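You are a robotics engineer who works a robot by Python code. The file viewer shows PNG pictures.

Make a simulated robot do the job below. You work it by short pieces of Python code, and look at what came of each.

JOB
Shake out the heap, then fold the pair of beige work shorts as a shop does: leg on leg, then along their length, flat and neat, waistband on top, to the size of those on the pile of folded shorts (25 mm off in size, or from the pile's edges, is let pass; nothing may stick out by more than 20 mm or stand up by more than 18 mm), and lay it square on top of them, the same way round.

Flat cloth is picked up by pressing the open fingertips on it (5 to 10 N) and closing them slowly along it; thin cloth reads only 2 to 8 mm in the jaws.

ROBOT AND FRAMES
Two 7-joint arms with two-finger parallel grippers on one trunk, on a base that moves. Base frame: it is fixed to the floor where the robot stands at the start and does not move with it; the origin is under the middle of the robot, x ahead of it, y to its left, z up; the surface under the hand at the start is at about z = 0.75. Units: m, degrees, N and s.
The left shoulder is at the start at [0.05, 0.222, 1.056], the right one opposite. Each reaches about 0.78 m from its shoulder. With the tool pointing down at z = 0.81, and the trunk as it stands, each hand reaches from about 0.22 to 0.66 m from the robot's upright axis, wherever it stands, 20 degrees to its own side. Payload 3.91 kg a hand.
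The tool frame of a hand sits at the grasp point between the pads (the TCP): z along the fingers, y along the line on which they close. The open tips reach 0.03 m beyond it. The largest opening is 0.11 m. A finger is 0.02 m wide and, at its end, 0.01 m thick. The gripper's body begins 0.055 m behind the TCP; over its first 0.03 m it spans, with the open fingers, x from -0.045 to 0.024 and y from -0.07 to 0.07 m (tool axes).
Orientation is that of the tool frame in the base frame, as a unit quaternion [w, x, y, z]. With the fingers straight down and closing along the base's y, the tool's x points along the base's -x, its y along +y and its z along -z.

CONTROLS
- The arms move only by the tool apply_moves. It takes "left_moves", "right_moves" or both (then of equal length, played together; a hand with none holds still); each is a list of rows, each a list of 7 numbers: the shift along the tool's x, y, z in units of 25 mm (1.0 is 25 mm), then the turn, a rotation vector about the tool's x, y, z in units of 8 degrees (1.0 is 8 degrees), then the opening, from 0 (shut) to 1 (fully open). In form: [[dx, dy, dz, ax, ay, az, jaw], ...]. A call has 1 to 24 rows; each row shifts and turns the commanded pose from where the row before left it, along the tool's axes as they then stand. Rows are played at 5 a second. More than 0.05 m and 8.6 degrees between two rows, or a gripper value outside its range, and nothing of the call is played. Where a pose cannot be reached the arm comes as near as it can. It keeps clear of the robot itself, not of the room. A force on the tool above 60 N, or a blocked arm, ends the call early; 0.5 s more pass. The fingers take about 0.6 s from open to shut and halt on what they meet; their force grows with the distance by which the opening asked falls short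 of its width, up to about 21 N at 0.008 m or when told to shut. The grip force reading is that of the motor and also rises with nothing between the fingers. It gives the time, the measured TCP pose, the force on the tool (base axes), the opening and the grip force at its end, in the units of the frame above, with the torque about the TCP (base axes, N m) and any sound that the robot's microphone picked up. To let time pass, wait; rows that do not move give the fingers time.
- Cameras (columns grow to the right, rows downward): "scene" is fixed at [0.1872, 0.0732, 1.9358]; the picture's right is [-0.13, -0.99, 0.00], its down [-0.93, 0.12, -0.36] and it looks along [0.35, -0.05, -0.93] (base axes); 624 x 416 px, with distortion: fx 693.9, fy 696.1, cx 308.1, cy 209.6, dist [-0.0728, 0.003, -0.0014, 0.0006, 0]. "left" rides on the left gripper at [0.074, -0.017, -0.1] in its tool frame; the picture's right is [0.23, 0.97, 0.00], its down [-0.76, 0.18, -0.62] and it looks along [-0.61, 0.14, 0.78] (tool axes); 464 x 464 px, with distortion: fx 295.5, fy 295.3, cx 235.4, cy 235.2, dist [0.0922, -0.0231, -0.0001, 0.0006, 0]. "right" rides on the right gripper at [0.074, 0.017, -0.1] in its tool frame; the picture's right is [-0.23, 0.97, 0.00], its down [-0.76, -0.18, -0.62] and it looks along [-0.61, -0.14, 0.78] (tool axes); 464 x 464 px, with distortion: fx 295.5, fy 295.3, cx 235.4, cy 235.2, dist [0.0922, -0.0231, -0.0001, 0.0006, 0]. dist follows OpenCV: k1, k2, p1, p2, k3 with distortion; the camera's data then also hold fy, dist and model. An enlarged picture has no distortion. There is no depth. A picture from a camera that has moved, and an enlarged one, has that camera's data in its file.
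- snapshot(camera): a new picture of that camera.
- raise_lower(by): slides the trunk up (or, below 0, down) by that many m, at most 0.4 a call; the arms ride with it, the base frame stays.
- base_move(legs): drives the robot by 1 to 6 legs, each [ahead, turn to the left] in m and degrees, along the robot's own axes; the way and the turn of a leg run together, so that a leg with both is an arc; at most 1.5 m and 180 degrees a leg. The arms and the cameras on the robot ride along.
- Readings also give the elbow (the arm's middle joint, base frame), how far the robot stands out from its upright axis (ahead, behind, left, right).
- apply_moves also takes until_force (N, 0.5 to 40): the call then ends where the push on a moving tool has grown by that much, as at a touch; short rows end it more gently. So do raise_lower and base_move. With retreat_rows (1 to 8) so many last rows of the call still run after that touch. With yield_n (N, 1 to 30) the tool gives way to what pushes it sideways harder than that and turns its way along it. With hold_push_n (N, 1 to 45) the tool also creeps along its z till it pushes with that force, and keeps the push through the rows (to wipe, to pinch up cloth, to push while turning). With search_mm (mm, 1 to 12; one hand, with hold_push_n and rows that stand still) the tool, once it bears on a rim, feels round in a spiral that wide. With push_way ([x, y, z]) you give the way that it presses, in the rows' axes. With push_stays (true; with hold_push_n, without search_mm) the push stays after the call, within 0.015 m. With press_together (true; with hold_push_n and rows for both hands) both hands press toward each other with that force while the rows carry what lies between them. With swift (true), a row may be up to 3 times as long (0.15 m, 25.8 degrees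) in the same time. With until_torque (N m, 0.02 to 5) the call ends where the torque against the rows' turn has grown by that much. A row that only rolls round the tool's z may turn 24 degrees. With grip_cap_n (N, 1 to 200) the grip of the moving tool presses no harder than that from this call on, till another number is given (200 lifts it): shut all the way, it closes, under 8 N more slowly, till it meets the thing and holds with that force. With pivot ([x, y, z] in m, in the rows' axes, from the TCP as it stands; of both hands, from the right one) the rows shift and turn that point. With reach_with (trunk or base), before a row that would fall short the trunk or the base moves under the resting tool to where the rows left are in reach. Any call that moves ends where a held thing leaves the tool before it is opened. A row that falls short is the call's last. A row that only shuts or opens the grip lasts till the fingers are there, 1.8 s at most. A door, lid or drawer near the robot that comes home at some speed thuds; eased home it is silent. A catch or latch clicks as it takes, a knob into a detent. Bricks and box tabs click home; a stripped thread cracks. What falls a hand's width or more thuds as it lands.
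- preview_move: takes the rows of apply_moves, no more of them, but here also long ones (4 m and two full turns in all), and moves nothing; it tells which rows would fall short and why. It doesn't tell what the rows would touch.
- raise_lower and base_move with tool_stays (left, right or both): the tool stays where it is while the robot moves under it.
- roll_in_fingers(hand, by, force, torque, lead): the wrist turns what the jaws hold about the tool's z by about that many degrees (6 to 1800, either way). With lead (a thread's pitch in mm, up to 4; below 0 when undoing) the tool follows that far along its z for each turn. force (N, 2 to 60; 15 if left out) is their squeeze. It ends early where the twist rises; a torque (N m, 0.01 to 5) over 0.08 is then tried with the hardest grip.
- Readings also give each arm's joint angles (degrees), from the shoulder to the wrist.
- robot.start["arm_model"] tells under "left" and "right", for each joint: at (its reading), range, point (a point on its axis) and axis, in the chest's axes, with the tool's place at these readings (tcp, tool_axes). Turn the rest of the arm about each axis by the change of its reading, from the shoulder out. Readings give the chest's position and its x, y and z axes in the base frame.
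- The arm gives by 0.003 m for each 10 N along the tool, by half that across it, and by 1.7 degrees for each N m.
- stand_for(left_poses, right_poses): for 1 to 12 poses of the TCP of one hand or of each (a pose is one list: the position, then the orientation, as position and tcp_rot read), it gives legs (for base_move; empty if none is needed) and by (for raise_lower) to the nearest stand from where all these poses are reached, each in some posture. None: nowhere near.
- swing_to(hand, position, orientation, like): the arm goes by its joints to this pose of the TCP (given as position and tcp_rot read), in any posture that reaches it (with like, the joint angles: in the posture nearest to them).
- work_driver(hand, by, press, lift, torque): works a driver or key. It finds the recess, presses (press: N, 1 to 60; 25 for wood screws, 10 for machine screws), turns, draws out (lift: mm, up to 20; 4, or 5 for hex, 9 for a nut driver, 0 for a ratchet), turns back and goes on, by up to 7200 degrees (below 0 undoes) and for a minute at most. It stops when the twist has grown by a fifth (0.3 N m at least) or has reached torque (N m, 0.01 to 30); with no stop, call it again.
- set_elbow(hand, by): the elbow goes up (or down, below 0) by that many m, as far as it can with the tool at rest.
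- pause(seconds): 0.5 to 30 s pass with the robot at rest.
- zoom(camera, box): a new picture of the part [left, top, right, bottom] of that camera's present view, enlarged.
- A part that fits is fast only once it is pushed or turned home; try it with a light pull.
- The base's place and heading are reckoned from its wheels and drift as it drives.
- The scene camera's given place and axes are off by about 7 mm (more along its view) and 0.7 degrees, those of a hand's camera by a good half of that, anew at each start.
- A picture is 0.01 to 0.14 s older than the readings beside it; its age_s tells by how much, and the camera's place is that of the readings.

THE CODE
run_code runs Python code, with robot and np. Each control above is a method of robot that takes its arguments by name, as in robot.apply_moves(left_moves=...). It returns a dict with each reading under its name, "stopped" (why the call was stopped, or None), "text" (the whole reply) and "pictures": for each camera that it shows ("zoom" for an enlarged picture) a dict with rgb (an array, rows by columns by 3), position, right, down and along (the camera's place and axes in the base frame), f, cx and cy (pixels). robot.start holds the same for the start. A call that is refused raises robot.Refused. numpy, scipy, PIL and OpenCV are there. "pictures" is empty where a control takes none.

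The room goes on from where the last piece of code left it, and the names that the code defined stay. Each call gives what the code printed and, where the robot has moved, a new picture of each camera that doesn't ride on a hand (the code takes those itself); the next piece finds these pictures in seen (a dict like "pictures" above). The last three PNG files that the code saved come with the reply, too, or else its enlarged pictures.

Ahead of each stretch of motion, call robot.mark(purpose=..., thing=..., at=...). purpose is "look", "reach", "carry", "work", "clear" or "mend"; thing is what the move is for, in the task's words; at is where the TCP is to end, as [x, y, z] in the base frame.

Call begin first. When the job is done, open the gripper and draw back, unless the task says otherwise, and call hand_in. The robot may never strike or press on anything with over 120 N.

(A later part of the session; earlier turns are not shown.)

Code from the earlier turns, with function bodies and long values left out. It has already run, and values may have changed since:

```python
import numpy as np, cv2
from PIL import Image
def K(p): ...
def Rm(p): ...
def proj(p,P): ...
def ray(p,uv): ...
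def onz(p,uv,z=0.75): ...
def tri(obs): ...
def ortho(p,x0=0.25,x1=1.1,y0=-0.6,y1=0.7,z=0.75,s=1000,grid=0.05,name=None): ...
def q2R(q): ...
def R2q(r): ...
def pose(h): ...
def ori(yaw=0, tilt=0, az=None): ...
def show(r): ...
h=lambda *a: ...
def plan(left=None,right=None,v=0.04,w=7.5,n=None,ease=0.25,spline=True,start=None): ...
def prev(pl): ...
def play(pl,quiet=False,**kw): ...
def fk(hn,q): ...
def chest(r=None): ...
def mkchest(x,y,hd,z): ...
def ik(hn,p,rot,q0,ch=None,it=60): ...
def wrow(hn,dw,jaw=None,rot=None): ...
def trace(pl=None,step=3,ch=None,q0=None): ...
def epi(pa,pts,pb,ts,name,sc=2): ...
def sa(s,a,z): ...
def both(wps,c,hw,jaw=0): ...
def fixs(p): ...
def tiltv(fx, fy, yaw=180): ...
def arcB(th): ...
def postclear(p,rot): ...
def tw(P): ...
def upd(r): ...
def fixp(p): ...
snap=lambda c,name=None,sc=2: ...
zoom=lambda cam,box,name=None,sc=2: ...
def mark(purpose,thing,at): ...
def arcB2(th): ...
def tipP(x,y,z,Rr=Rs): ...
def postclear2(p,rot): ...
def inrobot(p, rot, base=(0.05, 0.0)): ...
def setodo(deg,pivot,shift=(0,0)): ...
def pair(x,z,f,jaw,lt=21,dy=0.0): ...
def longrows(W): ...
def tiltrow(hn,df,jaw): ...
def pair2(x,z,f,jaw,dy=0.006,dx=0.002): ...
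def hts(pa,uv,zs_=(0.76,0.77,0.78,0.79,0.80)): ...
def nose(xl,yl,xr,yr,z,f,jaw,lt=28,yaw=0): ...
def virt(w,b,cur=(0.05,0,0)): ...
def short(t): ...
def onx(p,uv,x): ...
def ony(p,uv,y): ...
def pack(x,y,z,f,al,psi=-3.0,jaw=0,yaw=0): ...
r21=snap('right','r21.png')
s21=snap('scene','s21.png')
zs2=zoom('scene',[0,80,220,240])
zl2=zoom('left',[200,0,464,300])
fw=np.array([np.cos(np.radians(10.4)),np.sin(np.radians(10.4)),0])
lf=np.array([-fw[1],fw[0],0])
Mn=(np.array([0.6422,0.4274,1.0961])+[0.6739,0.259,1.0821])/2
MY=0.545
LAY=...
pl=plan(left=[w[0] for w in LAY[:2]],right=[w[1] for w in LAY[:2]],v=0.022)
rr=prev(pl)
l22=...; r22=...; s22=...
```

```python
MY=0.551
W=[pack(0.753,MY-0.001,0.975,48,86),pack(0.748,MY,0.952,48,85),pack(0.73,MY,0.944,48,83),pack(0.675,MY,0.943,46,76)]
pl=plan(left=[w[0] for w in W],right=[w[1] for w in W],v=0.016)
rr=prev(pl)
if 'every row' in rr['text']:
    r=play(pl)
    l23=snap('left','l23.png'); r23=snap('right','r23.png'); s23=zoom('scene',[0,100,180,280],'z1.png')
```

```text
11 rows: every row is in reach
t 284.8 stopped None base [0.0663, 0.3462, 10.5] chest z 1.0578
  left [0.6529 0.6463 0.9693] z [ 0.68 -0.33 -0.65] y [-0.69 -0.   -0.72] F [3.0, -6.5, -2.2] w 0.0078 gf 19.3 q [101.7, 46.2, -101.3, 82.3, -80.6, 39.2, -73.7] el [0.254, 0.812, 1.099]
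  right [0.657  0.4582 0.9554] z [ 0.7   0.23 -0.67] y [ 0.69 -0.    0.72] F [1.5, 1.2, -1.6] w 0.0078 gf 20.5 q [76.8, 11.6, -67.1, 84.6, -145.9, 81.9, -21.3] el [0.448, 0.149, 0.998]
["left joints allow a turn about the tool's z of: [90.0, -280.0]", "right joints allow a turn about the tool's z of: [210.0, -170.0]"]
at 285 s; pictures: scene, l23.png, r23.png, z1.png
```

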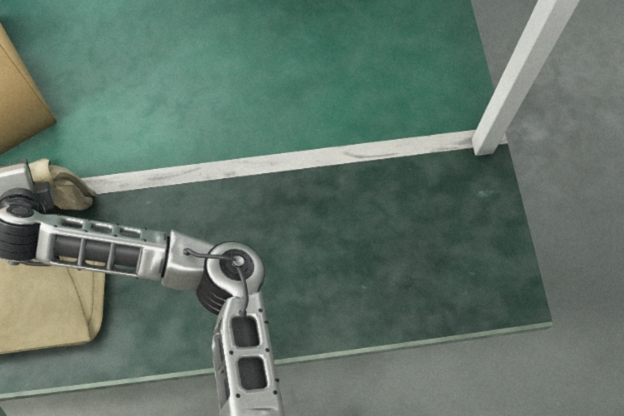

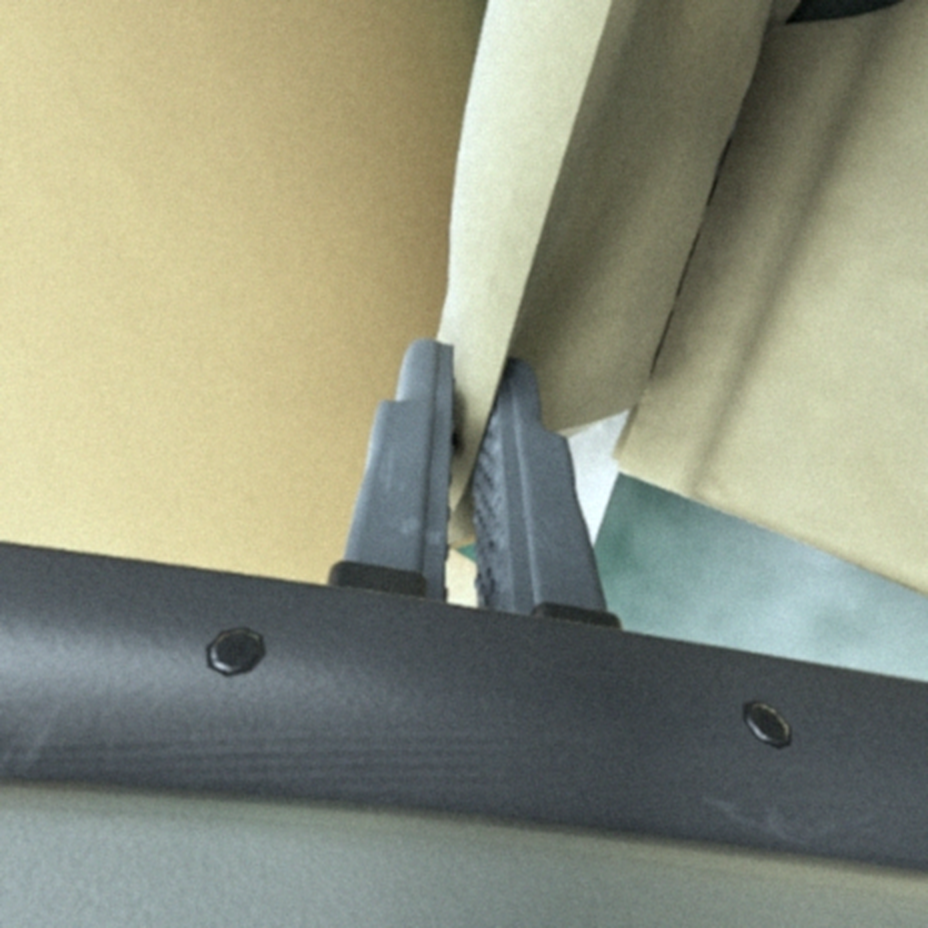

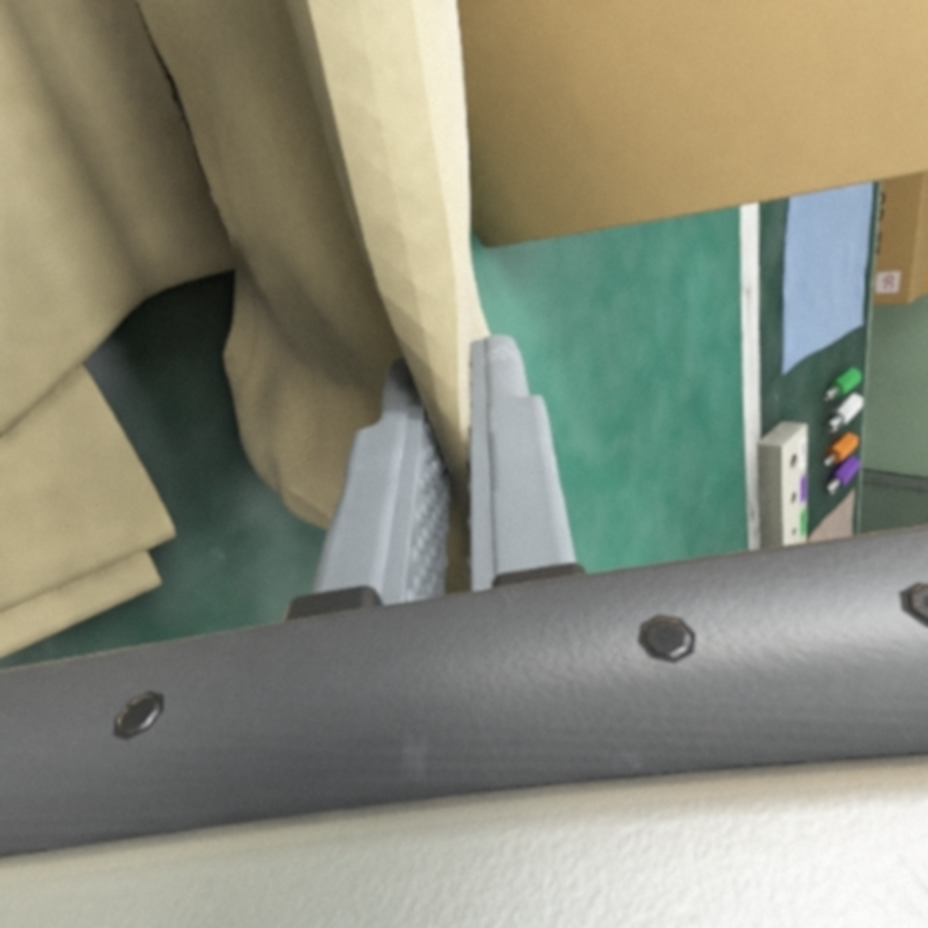

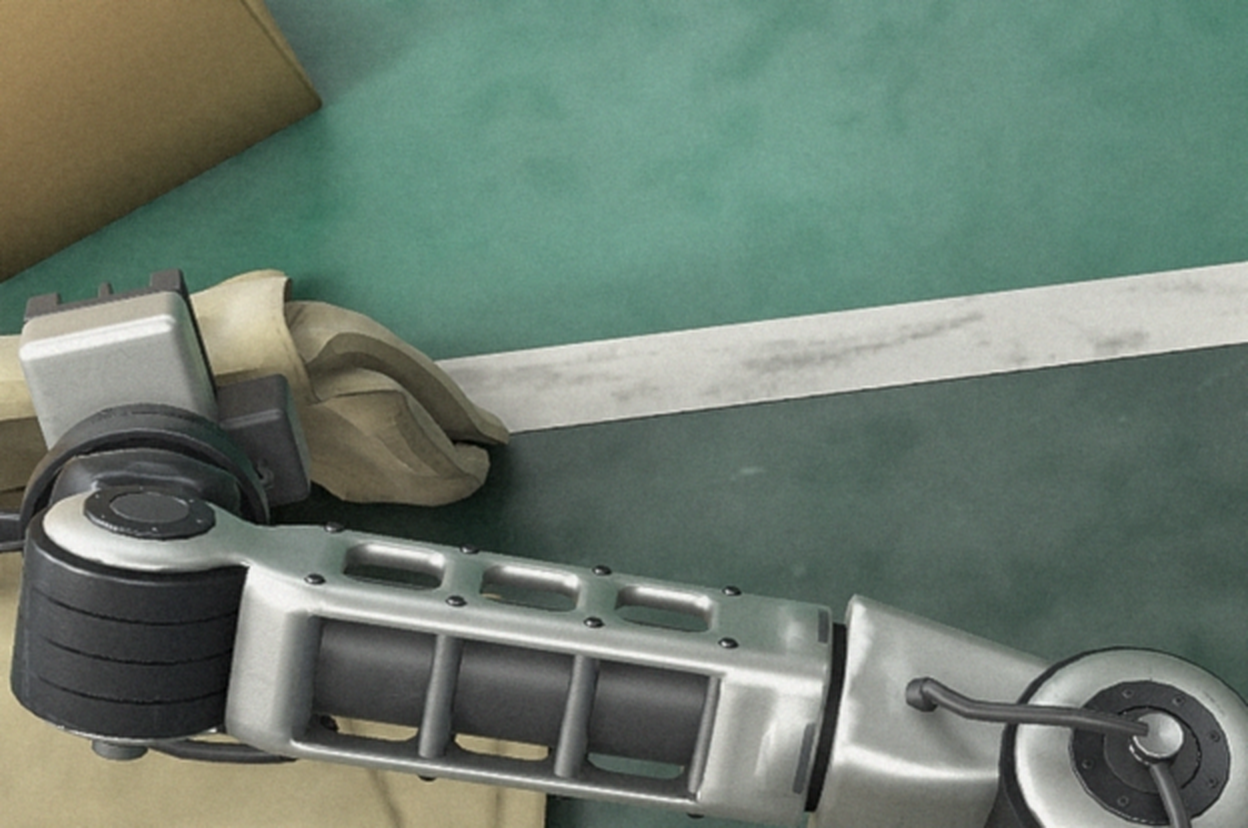

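```python
W=[pack(0.64,MY,0.926,45,66),pack(0.60,MY,0.901,45,52),pack(0.56,MY,0.873,46,38),pack(0.525,MY,0.845,47,25)]
pl=plan(left=[w[0] for w in W],right=[w[1] for w in W],v=0.015)
rr=prev(pl)
if 'every row' in rr['text']:
    r=play(pl)
    l23=snap('left','l23.png'); r23=snap('right','r23.png'); s23=zoom('scene',[0,150,220,370],'z1.png')
```

```text
15 rows: every row is in reach
t 288.3 stopped None base [0.0663, 0.3462, 10.5] chest z 1.058
  left [0.4981 0.6479 0.8671] z [ 0.69 -0.33 -0.64] y [-0.68  0.   -0.74] F [4.3, -3.1, -0.1] w 0.0078 gf 19.6 q [95.5, 71.9, -110.6, 120.1, -117.7, 28.1, -45.7] el [0.136, 0.868, 1.062]
  right [0.5096 0.4594 0.863 ] z [ 0.71  0.22 -0.67] y [ 0.68 -0.    0.73] F [1.7, 1.6, 0.3] w 0.0078 gf 20.2 q [75.9, 13.9, -90.3, 111.9, -152.4, 91.8, 11.3] el [0.445, 0.138, 0.986]
["left joints allow a turn about the tool's z of: [150.0, -220.0]", "right joints allow a turn about the tool's z of: [170.0, -230.0]"]
at 288 s; pictures: scene, l23.png, r23.png, z1.png
```

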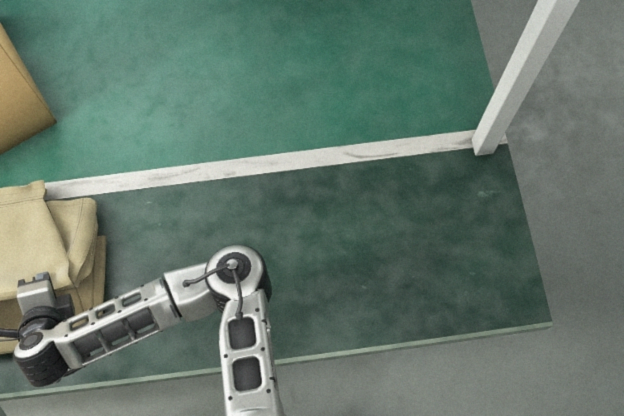

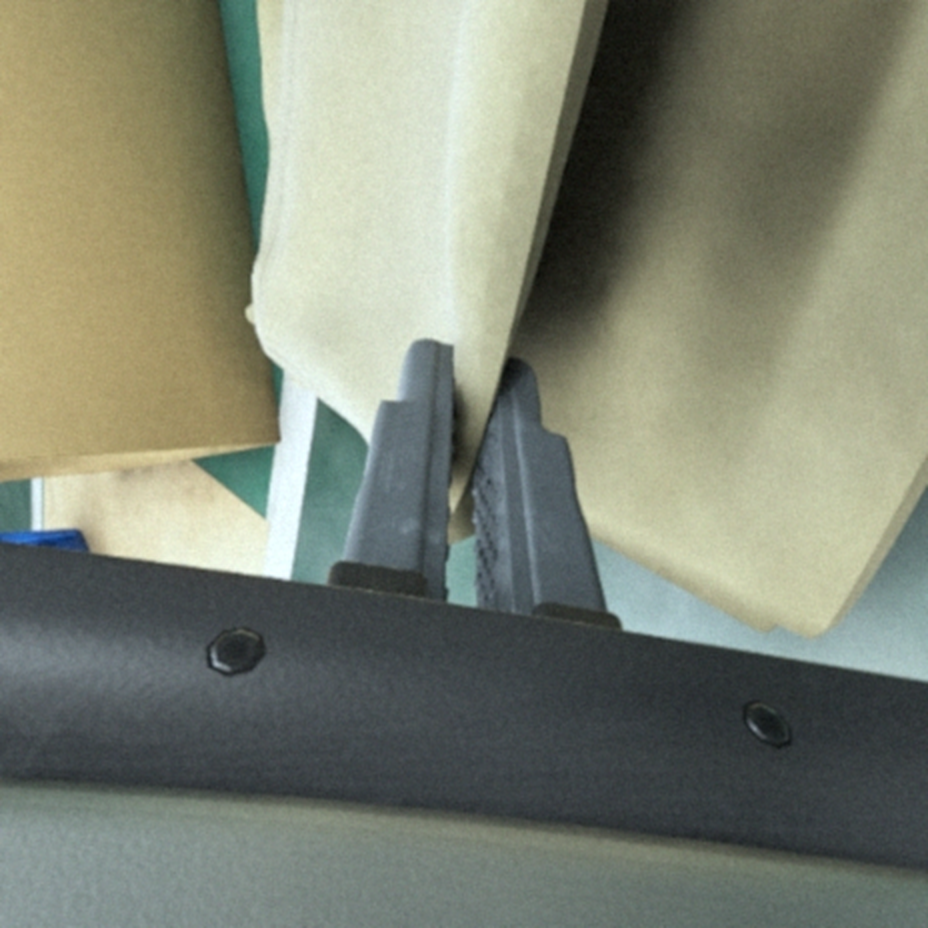

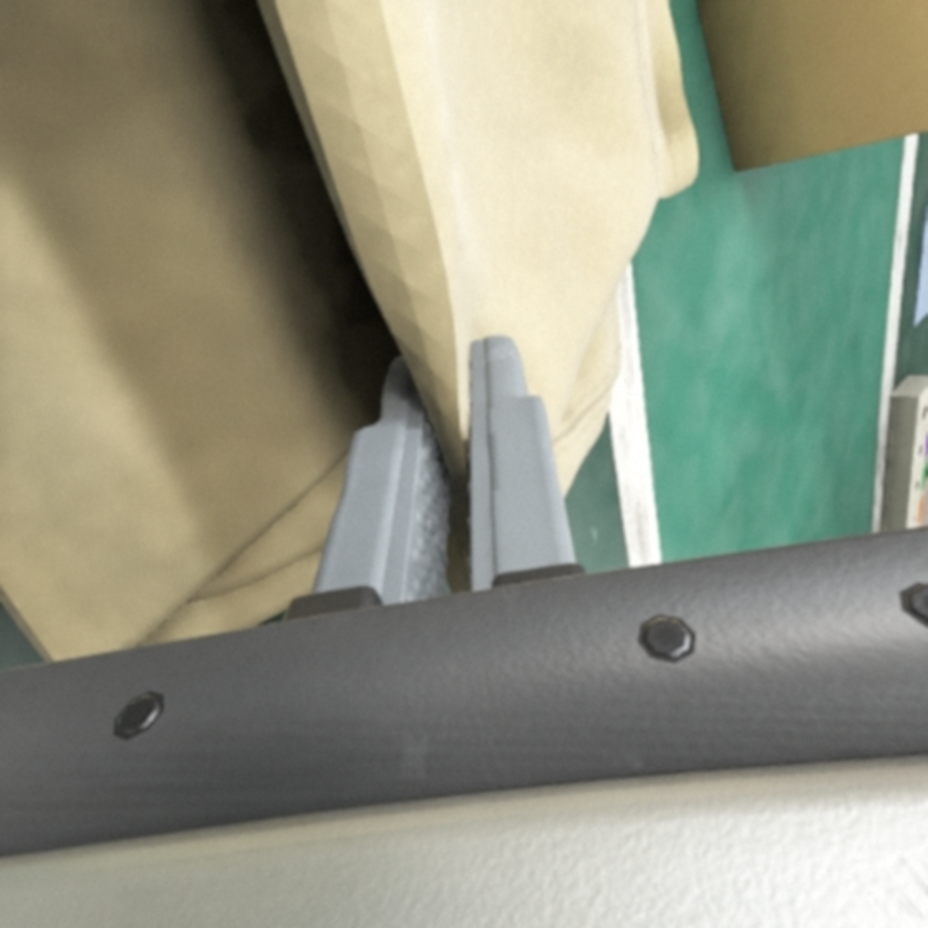

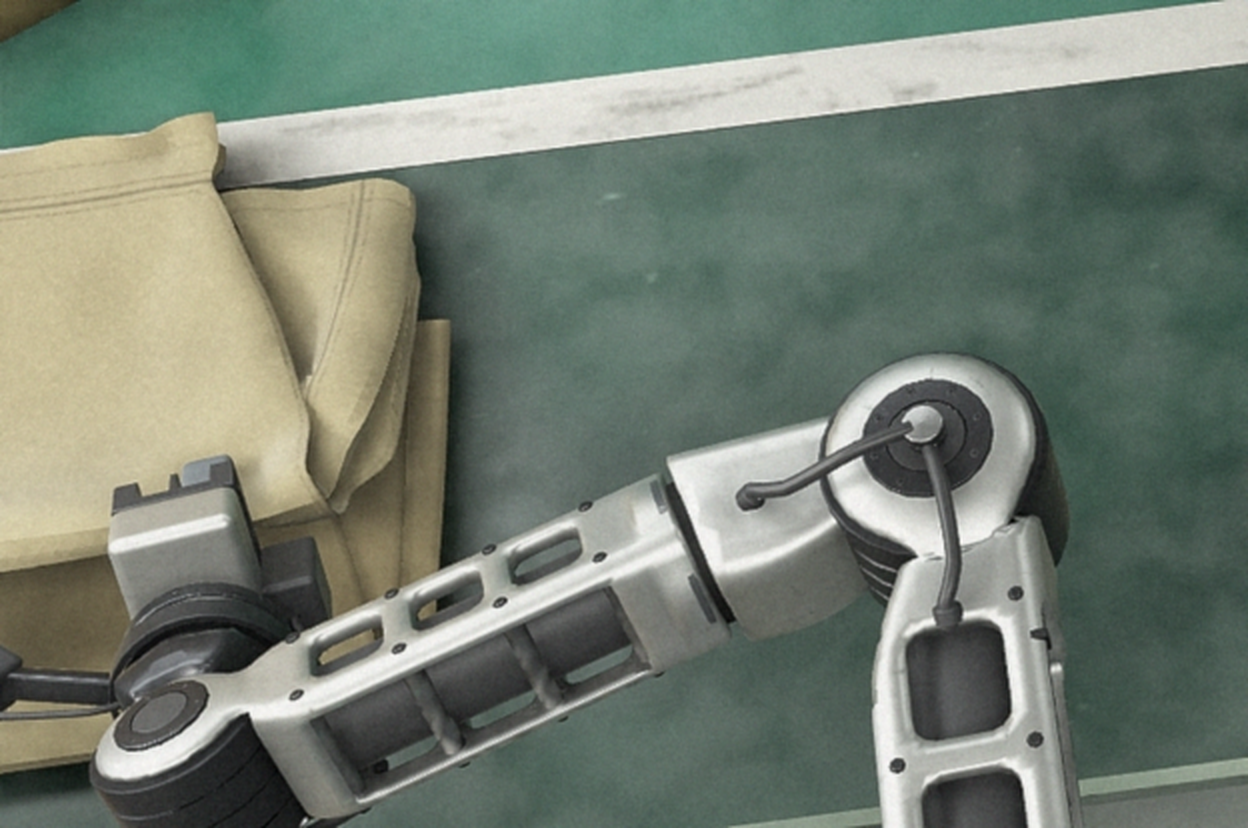

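```python
# pile flap edge as the fixed camera saw it before (s21), against the right camera now
E=np.array([h(105,470),h(128,520),h(150,575),h(168,630),h(178,675)])
for z in(0.775,0.78,0.785,0.79,0.795):
    A=onz(s21,E,z); B=onz(r23,[h(145,642),h(235,555),h(330,460)],z)
    print(z,np.round(B[:,:2],3).tolist(),np.round(B[:,1]-np.interp(B[:,0],A[::-1,0],A[::-1,1]),4))
for z in(0.765,0.775,0.785):
    print(z,'near-left',np.round(onz(l23,[h(815,637),h(925,460),h(595,530),h(765,630)],z),3).tolist(),'R',np.round(onz(r23,[h(5,600),h(48,660)],z),3).tolist())
ortho(s23,0.40,0.80,0.30,0.62,0.795,2200,name='o.png')
```

```text
0.775 [[0.447, 0.414], [0.478, 0.424], [0.518, 0.438]] [-0.0011  0.0032  0.0057]
0.78 [[0.447, 0.417], [0.477, 0.426], [0.516, 0.44]] [0.0029 0.007  0.0095]
0.785 [[0.447, 0.419], [0.476, 0.429], [0.514, 0.442]] [0.0068 0.0109 0.0133]
0.79 [[0.447, 0.422], [0.475, 0.431], [0.512, 0.444]] [0.0108 0.0147 0.017 ]
0.795 [[0.446, 0.425], [0.474, 0.434], [0.509, 0.446]] [0.0148 0.0186 0.0208]
0.765 near-left [[0.437, 0.691, 0.765], [0.433, 0.634, 0.765], [0.513, 0.693, 0.765], [0.45, 0.697, 0.765]] R [[0.427, 0.44, 0.765], [0.428, 0.419, 0.765]]
0.775 near-left [[0.437, 0.687, 0.775], [0.432, 0.633, 0.775], [0.508, 0.689, 0.775], [0.448, 0.692, 0.775]] R [[0.428, 0.444, 0.775], [0.428, 0.424, 0.775]]
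0.785 near-left [[0.436, 0.683, 0.785], [0.432, 0.631, 0.785], [0.503, 0.684, 0.785], [0.447, 0.688, 0.785]] R [[0.429, 0.447, 0.785], [0.429, 0.429, 0.785]]
at 288 s; pictures: o.png
```

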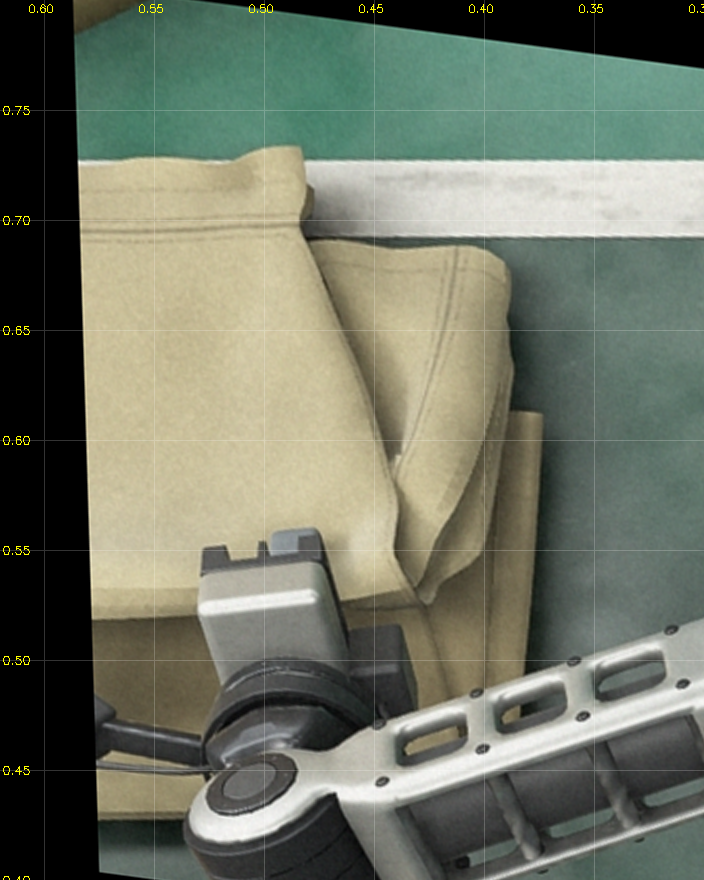

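```python
W=[pack(0.495,0.5505,0.820,48,13),pack(0.468,0.550,0.799,48,2)]
pl=plan(left=[w[0] for w in W],right=[w[1] for w in W],v=0.013)
rr=prev(pl)
if 'every row' in rr['text']:
    r=play(pl)
    l24=snap('left','l24.png'); r24=snap('right','r24.png'); s24=zoom('scene',[0,170,170,390],'z1.png')
```

```text
7 rows: every row is in reach
t 290.3 stopped None base [0.0663, 0.3462, 10.5] chest z 1.0582
  left [0.4395 0.6453 0.8197] z [ 0.71 -0.32 -0.63] y [-0.67  0.   -0.74] F [4.2, -2.5, 2.0] w 0.0078 gf 19.3 q [84.0, 79.8, -111.0, 128.9, -143.2, 24.7, -30.3] el [0.094, 0.873, 1.044]
  right [0.4539 0.4571 0.8185] z [ 0.73  0.22 -0.65] y [0.67 0.   0.75] F [1.6, 1.0, 0.2] w 0.0081 gf 20.9 q [79.6, 8.9, -105.7, 117.1, -154.9, 94.0, 28.3] el [0.447, 0.164, 0.999]
["left joints allow a turn about the tool's z of: [160.0, -210.0]", "right joints allow a turn about the tool's z of: [150.0, -170.0]"]
at 292 s; pictures: scene, l24.png, r24.png, z1.png
```

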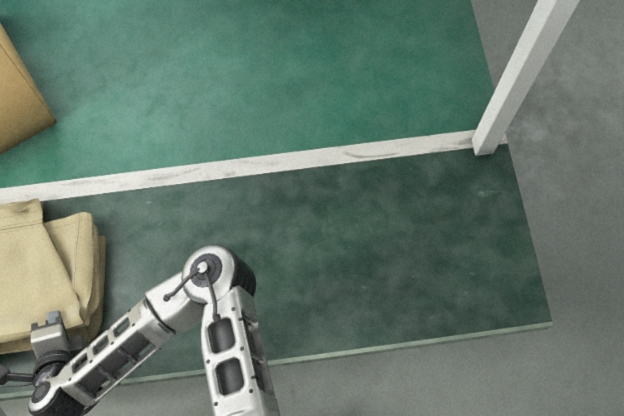

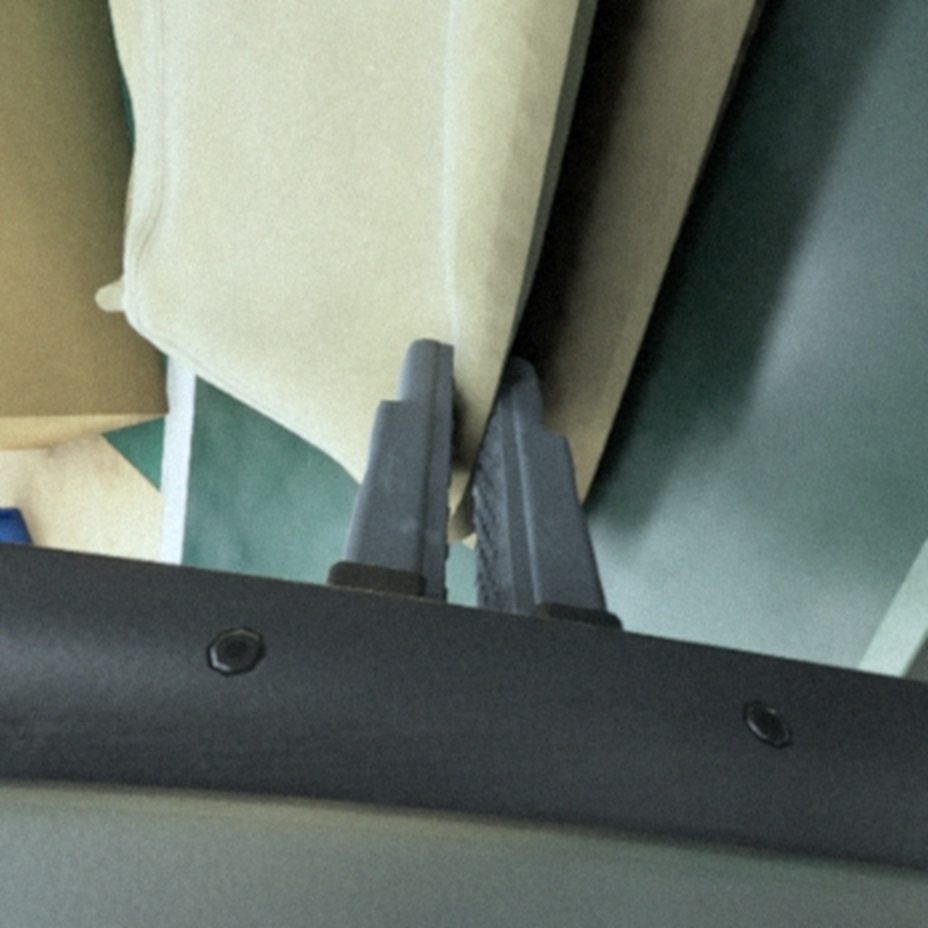

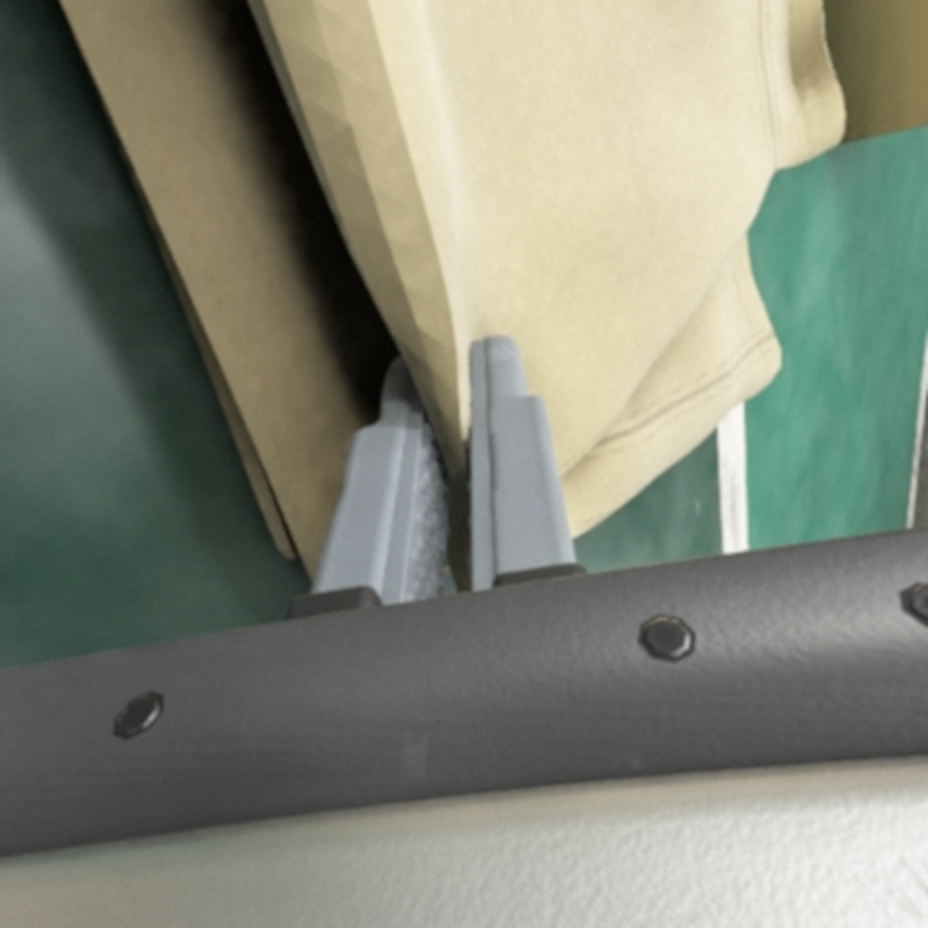

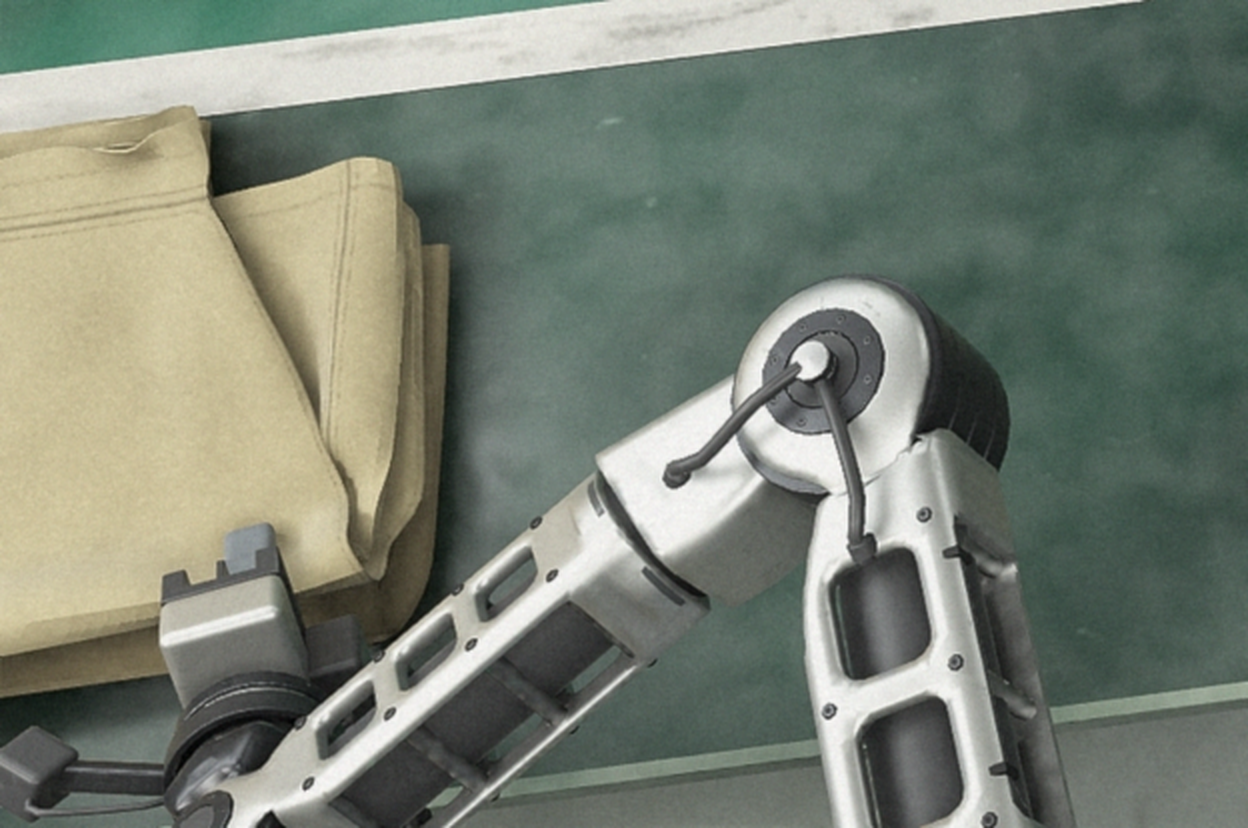

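```python
ortho(s24,0.40,0.76,0.33,0.60,0.795,2600,name='o.png')
print('hem corner',tri([(s24,h(388,161)),(r24,h(780,362))]))
print('hem seam end',tri([(s24,h(350,160)),(r24,h(770,328))]))
print('waist top corner',tri([(s24,h(192,107)),(r24,h(845,130))]))
print('waist seam end',tri([(s24,h(211,185)),(r24,h(778,168))]))
for z in(0.80,0.81,0.82): print(z,'nose',np.round(onz(s24,[h(5,655),h(155,628),h(300,594),h(372,578)],z),3).tolist())
print('pile nose',np.round(onz(s24,[h(5,696),h(160,676)],0.765),3).tolist())
```

```text
hem corner (array([0.6569846 , 0.40180017, 0.80137891]), [array([-3.1, -1.5]), array([-2.2,  3.1])])
hem seam end (array([0.6601928 , 0.41875899, 0.79718879]), [array([-0.8, -0.3]), array([-0.6,  0.8])])
waist top corner (array([0.69095303, 0.48876732, 0.81202792]), [array([-2.1, -0.3]), array([-1.4,  2.6])])
waist seam end (array([0.65471919, 0.48325444, 0.80121918]), [array([-1.6, -0.3]), array([-1.,  2.])])
0.8 nose [[0.445, 0.572, 0.8], [0.448, 0.506, 0.8], [0.455, 0.443, 0.8], [0.457, 0.411, 0.8]]
0.81 nose [[0.442, 0.567, 0.81], [0.446, 0.503, 0.81], [0.452, 0.439, 0.81], [0.455, 0.408, 0.81]]
0.82 nose [[0.44, 0.563, 0.82], [0.443, 0.499, 0.82], [0.45, 0.436, 0.82], [0.453, 0.405, 0.82]]
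pile nose [[0.434, 0.587, 0.765], [0.434, 0.517, 0.765]]
at 292 s; pictures: o.png
```

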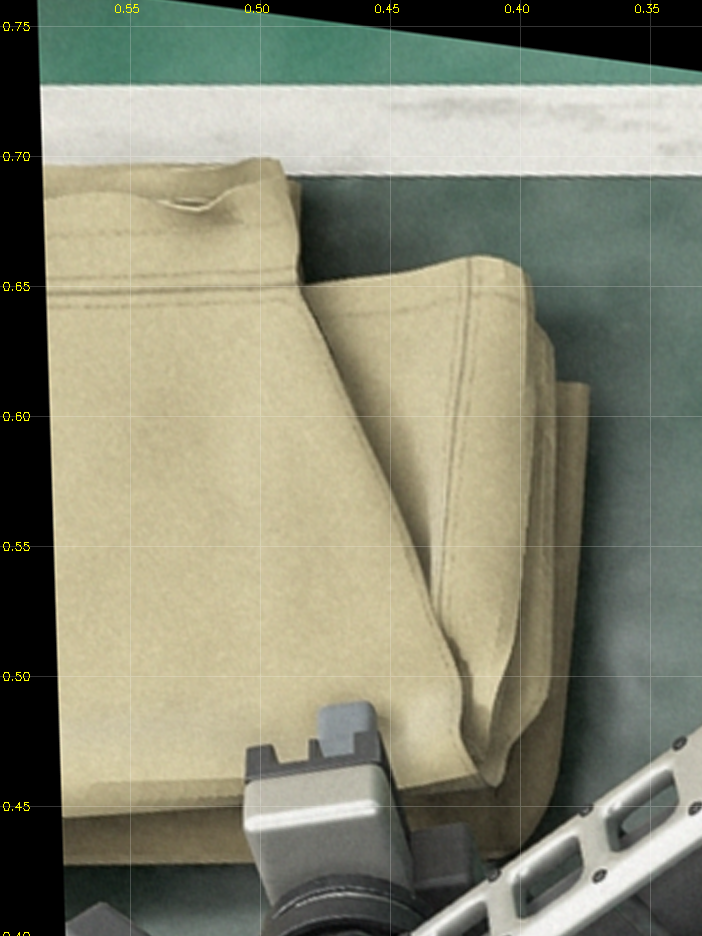

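```python
a=pack(0.461,0.549,0.796,48,1,psi=-4)
pl=plan(left=[a[0]],right=[a[1]],n=2,ease=0)
cvec=np.array([np.cos(np.radians(48)),0,np.sin(np.radians(48))])
b=tuple((w[0]+0.016*cvec,w[1],0.37) for w in a)
c=tuple((w[0]+[-0.028,0,-0.003],w[1],0.40) for w in b)
e=tuple((w[0]+[-0.028,0,0.0],w[1],0.42) for w in c)
pl2=plan(left=[b[0]],right=[b[1]],n=3,ease=0,start={'left':a[0][:2]+(0.075,),'right':a[1][:2]+(0.075,)})
pl3=plan(left=[c[0],e[0]],right=[c[1],e[1]],v=0.011,start={'left':b[0],'right':b[1]})
al={k:pl[k]+pl2[k]+pl3[k] for k in pl}
rr=prev(al)
if 'every row' in rr['text']:
    r=play(pl,quiet=True)
    mark('clear','folded shorts on the pile',e[0][0])
    r=play({k:pl2[k]+pl3[k] for k in pl})
    l25=snap('left','l25.png'); r25=snap('right','r25.png'); s25=zoom('scene',[0,170,170,390],'z1.png')
```

```text
12 rows: every row is in reach
["left joints allow a turn about the tool's z of: [160.0, -210.0]", "right joints allow a turn about the tool's z of: [150.0, -160.0]"]
t 296.2 stopped None base [0.0663, 0.3462, 10.5] chest z 1.0586
  left [0.3877 0.6464 0.8224] z [ 0.69 -0.34 -0.63] y [-0.67  0.   -0.74] F [4.8, -1.2, -0.1] w 0.047 gf 0.0 q [83.6, 90.1, -113.6, 136.7, -142.2, 22.7, -36.1] el [0.04, 0.871, 1.049]
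  right [0.3983 0.4567 0.8246] z [ 0.73  0.21 -0.65] y [0.67 0.   0.74] F [1.4, -1.1, -1.0] w 0.0462 gf 0.0 q [91.4, -2.4, -114.5, 122.4, -143.2, 97.2, 46.9] el [0.442, 0.221, 1.058]
["left joints allow a turn about the tool's z of: [130.0, -200.0]", "right joints allow a turn about the tool's z of: [150.0, -120.0]"]
at 296 s; pictures: scene, l25.png, r25.png, z1.png
```

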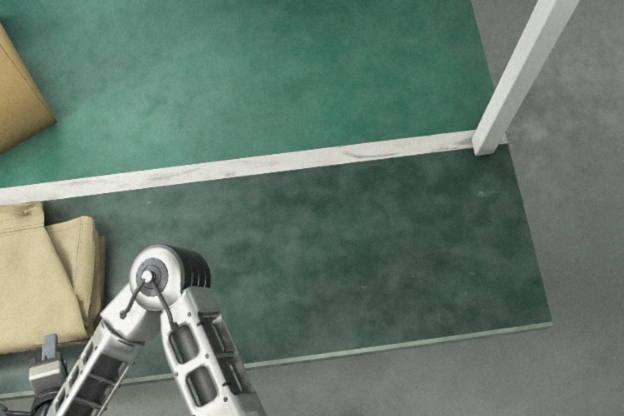

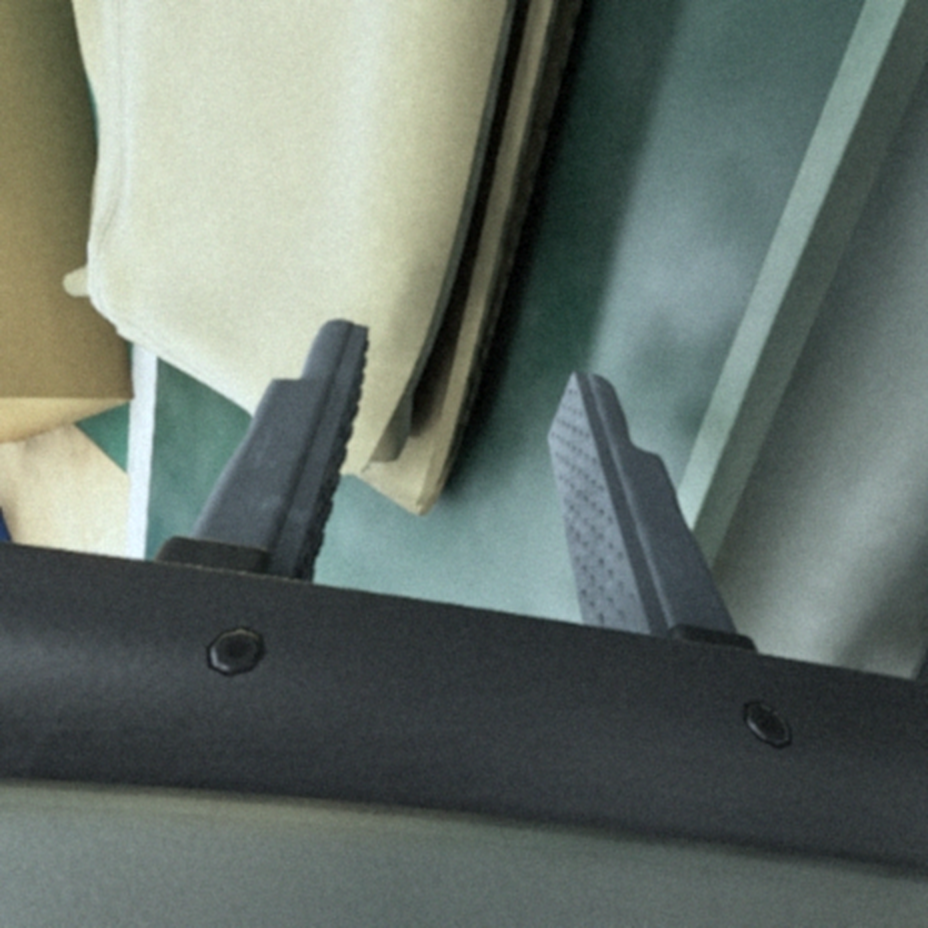

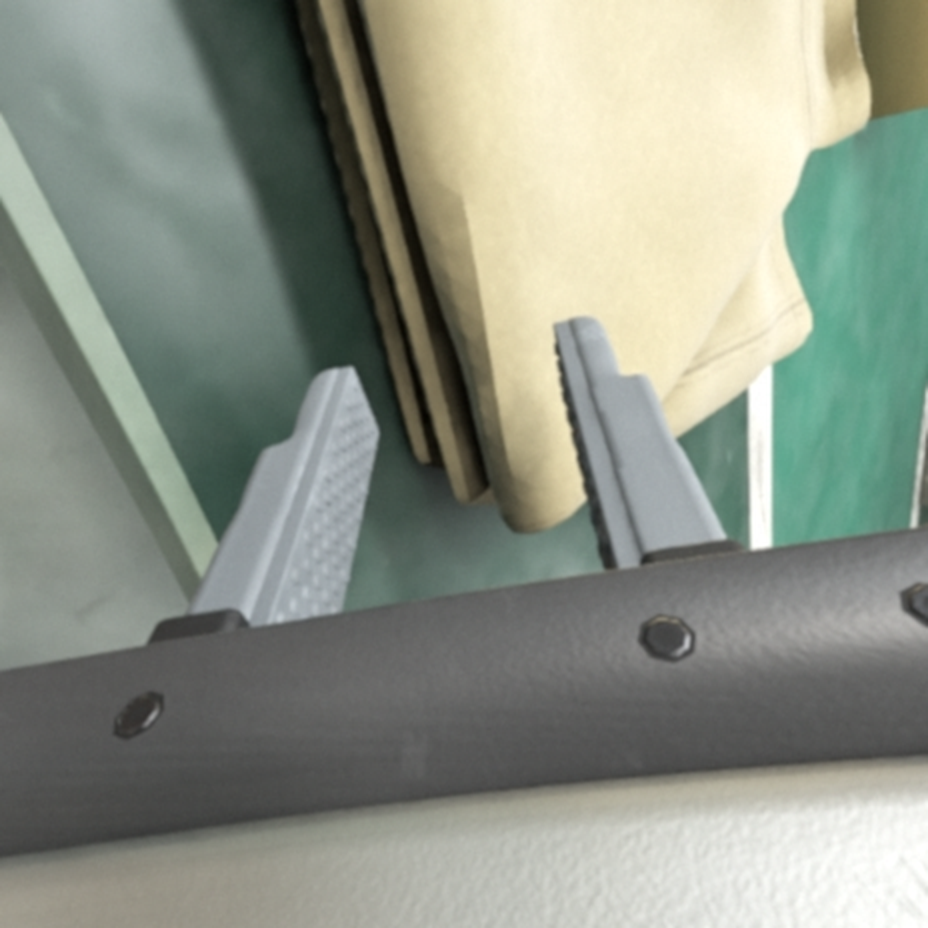

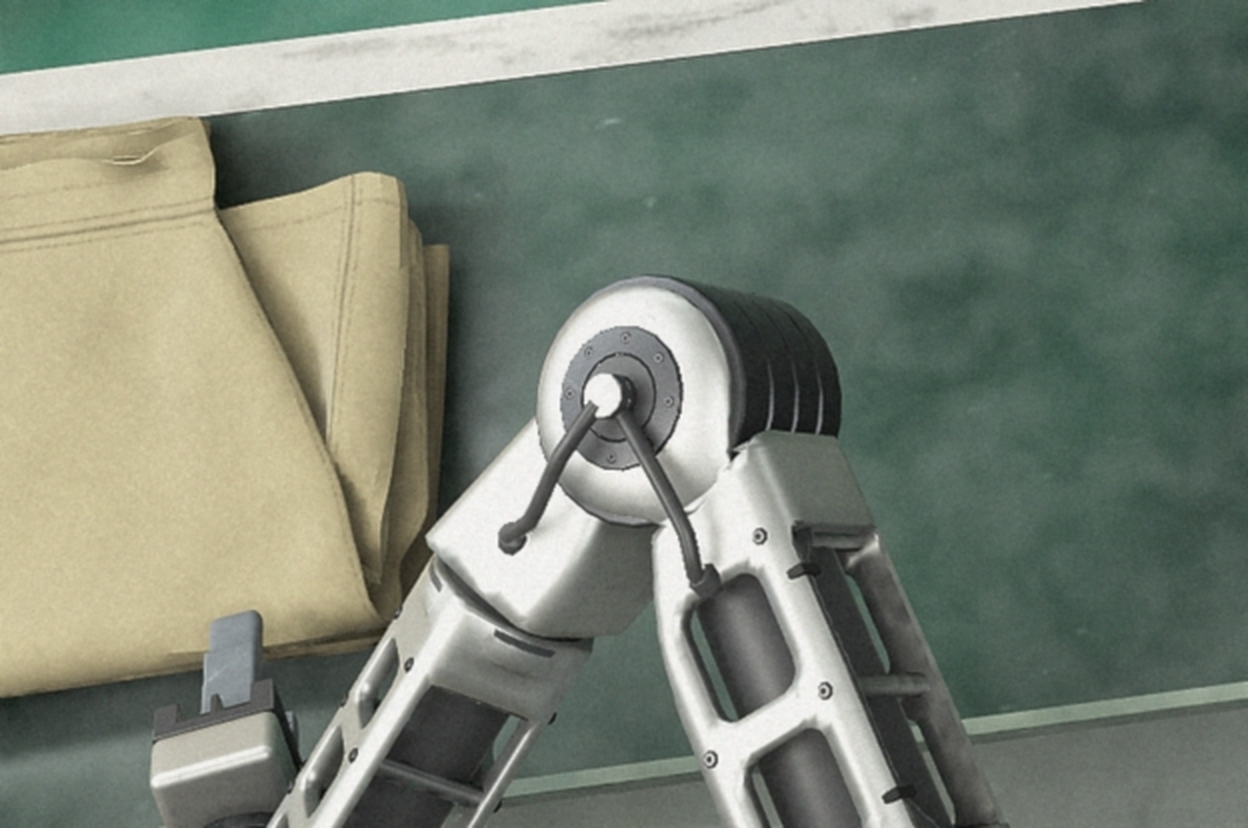

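```python
zA=zoom('left',[0,0,200,200],'z1.png')
zB=zoom('right',[284,0,464,230],'z2.png')
zC=zoom('scene',[0,190,120,280],'z3.png')
```

```text
at 296 s; pictures: z1.png, z2.png, z3.png
```

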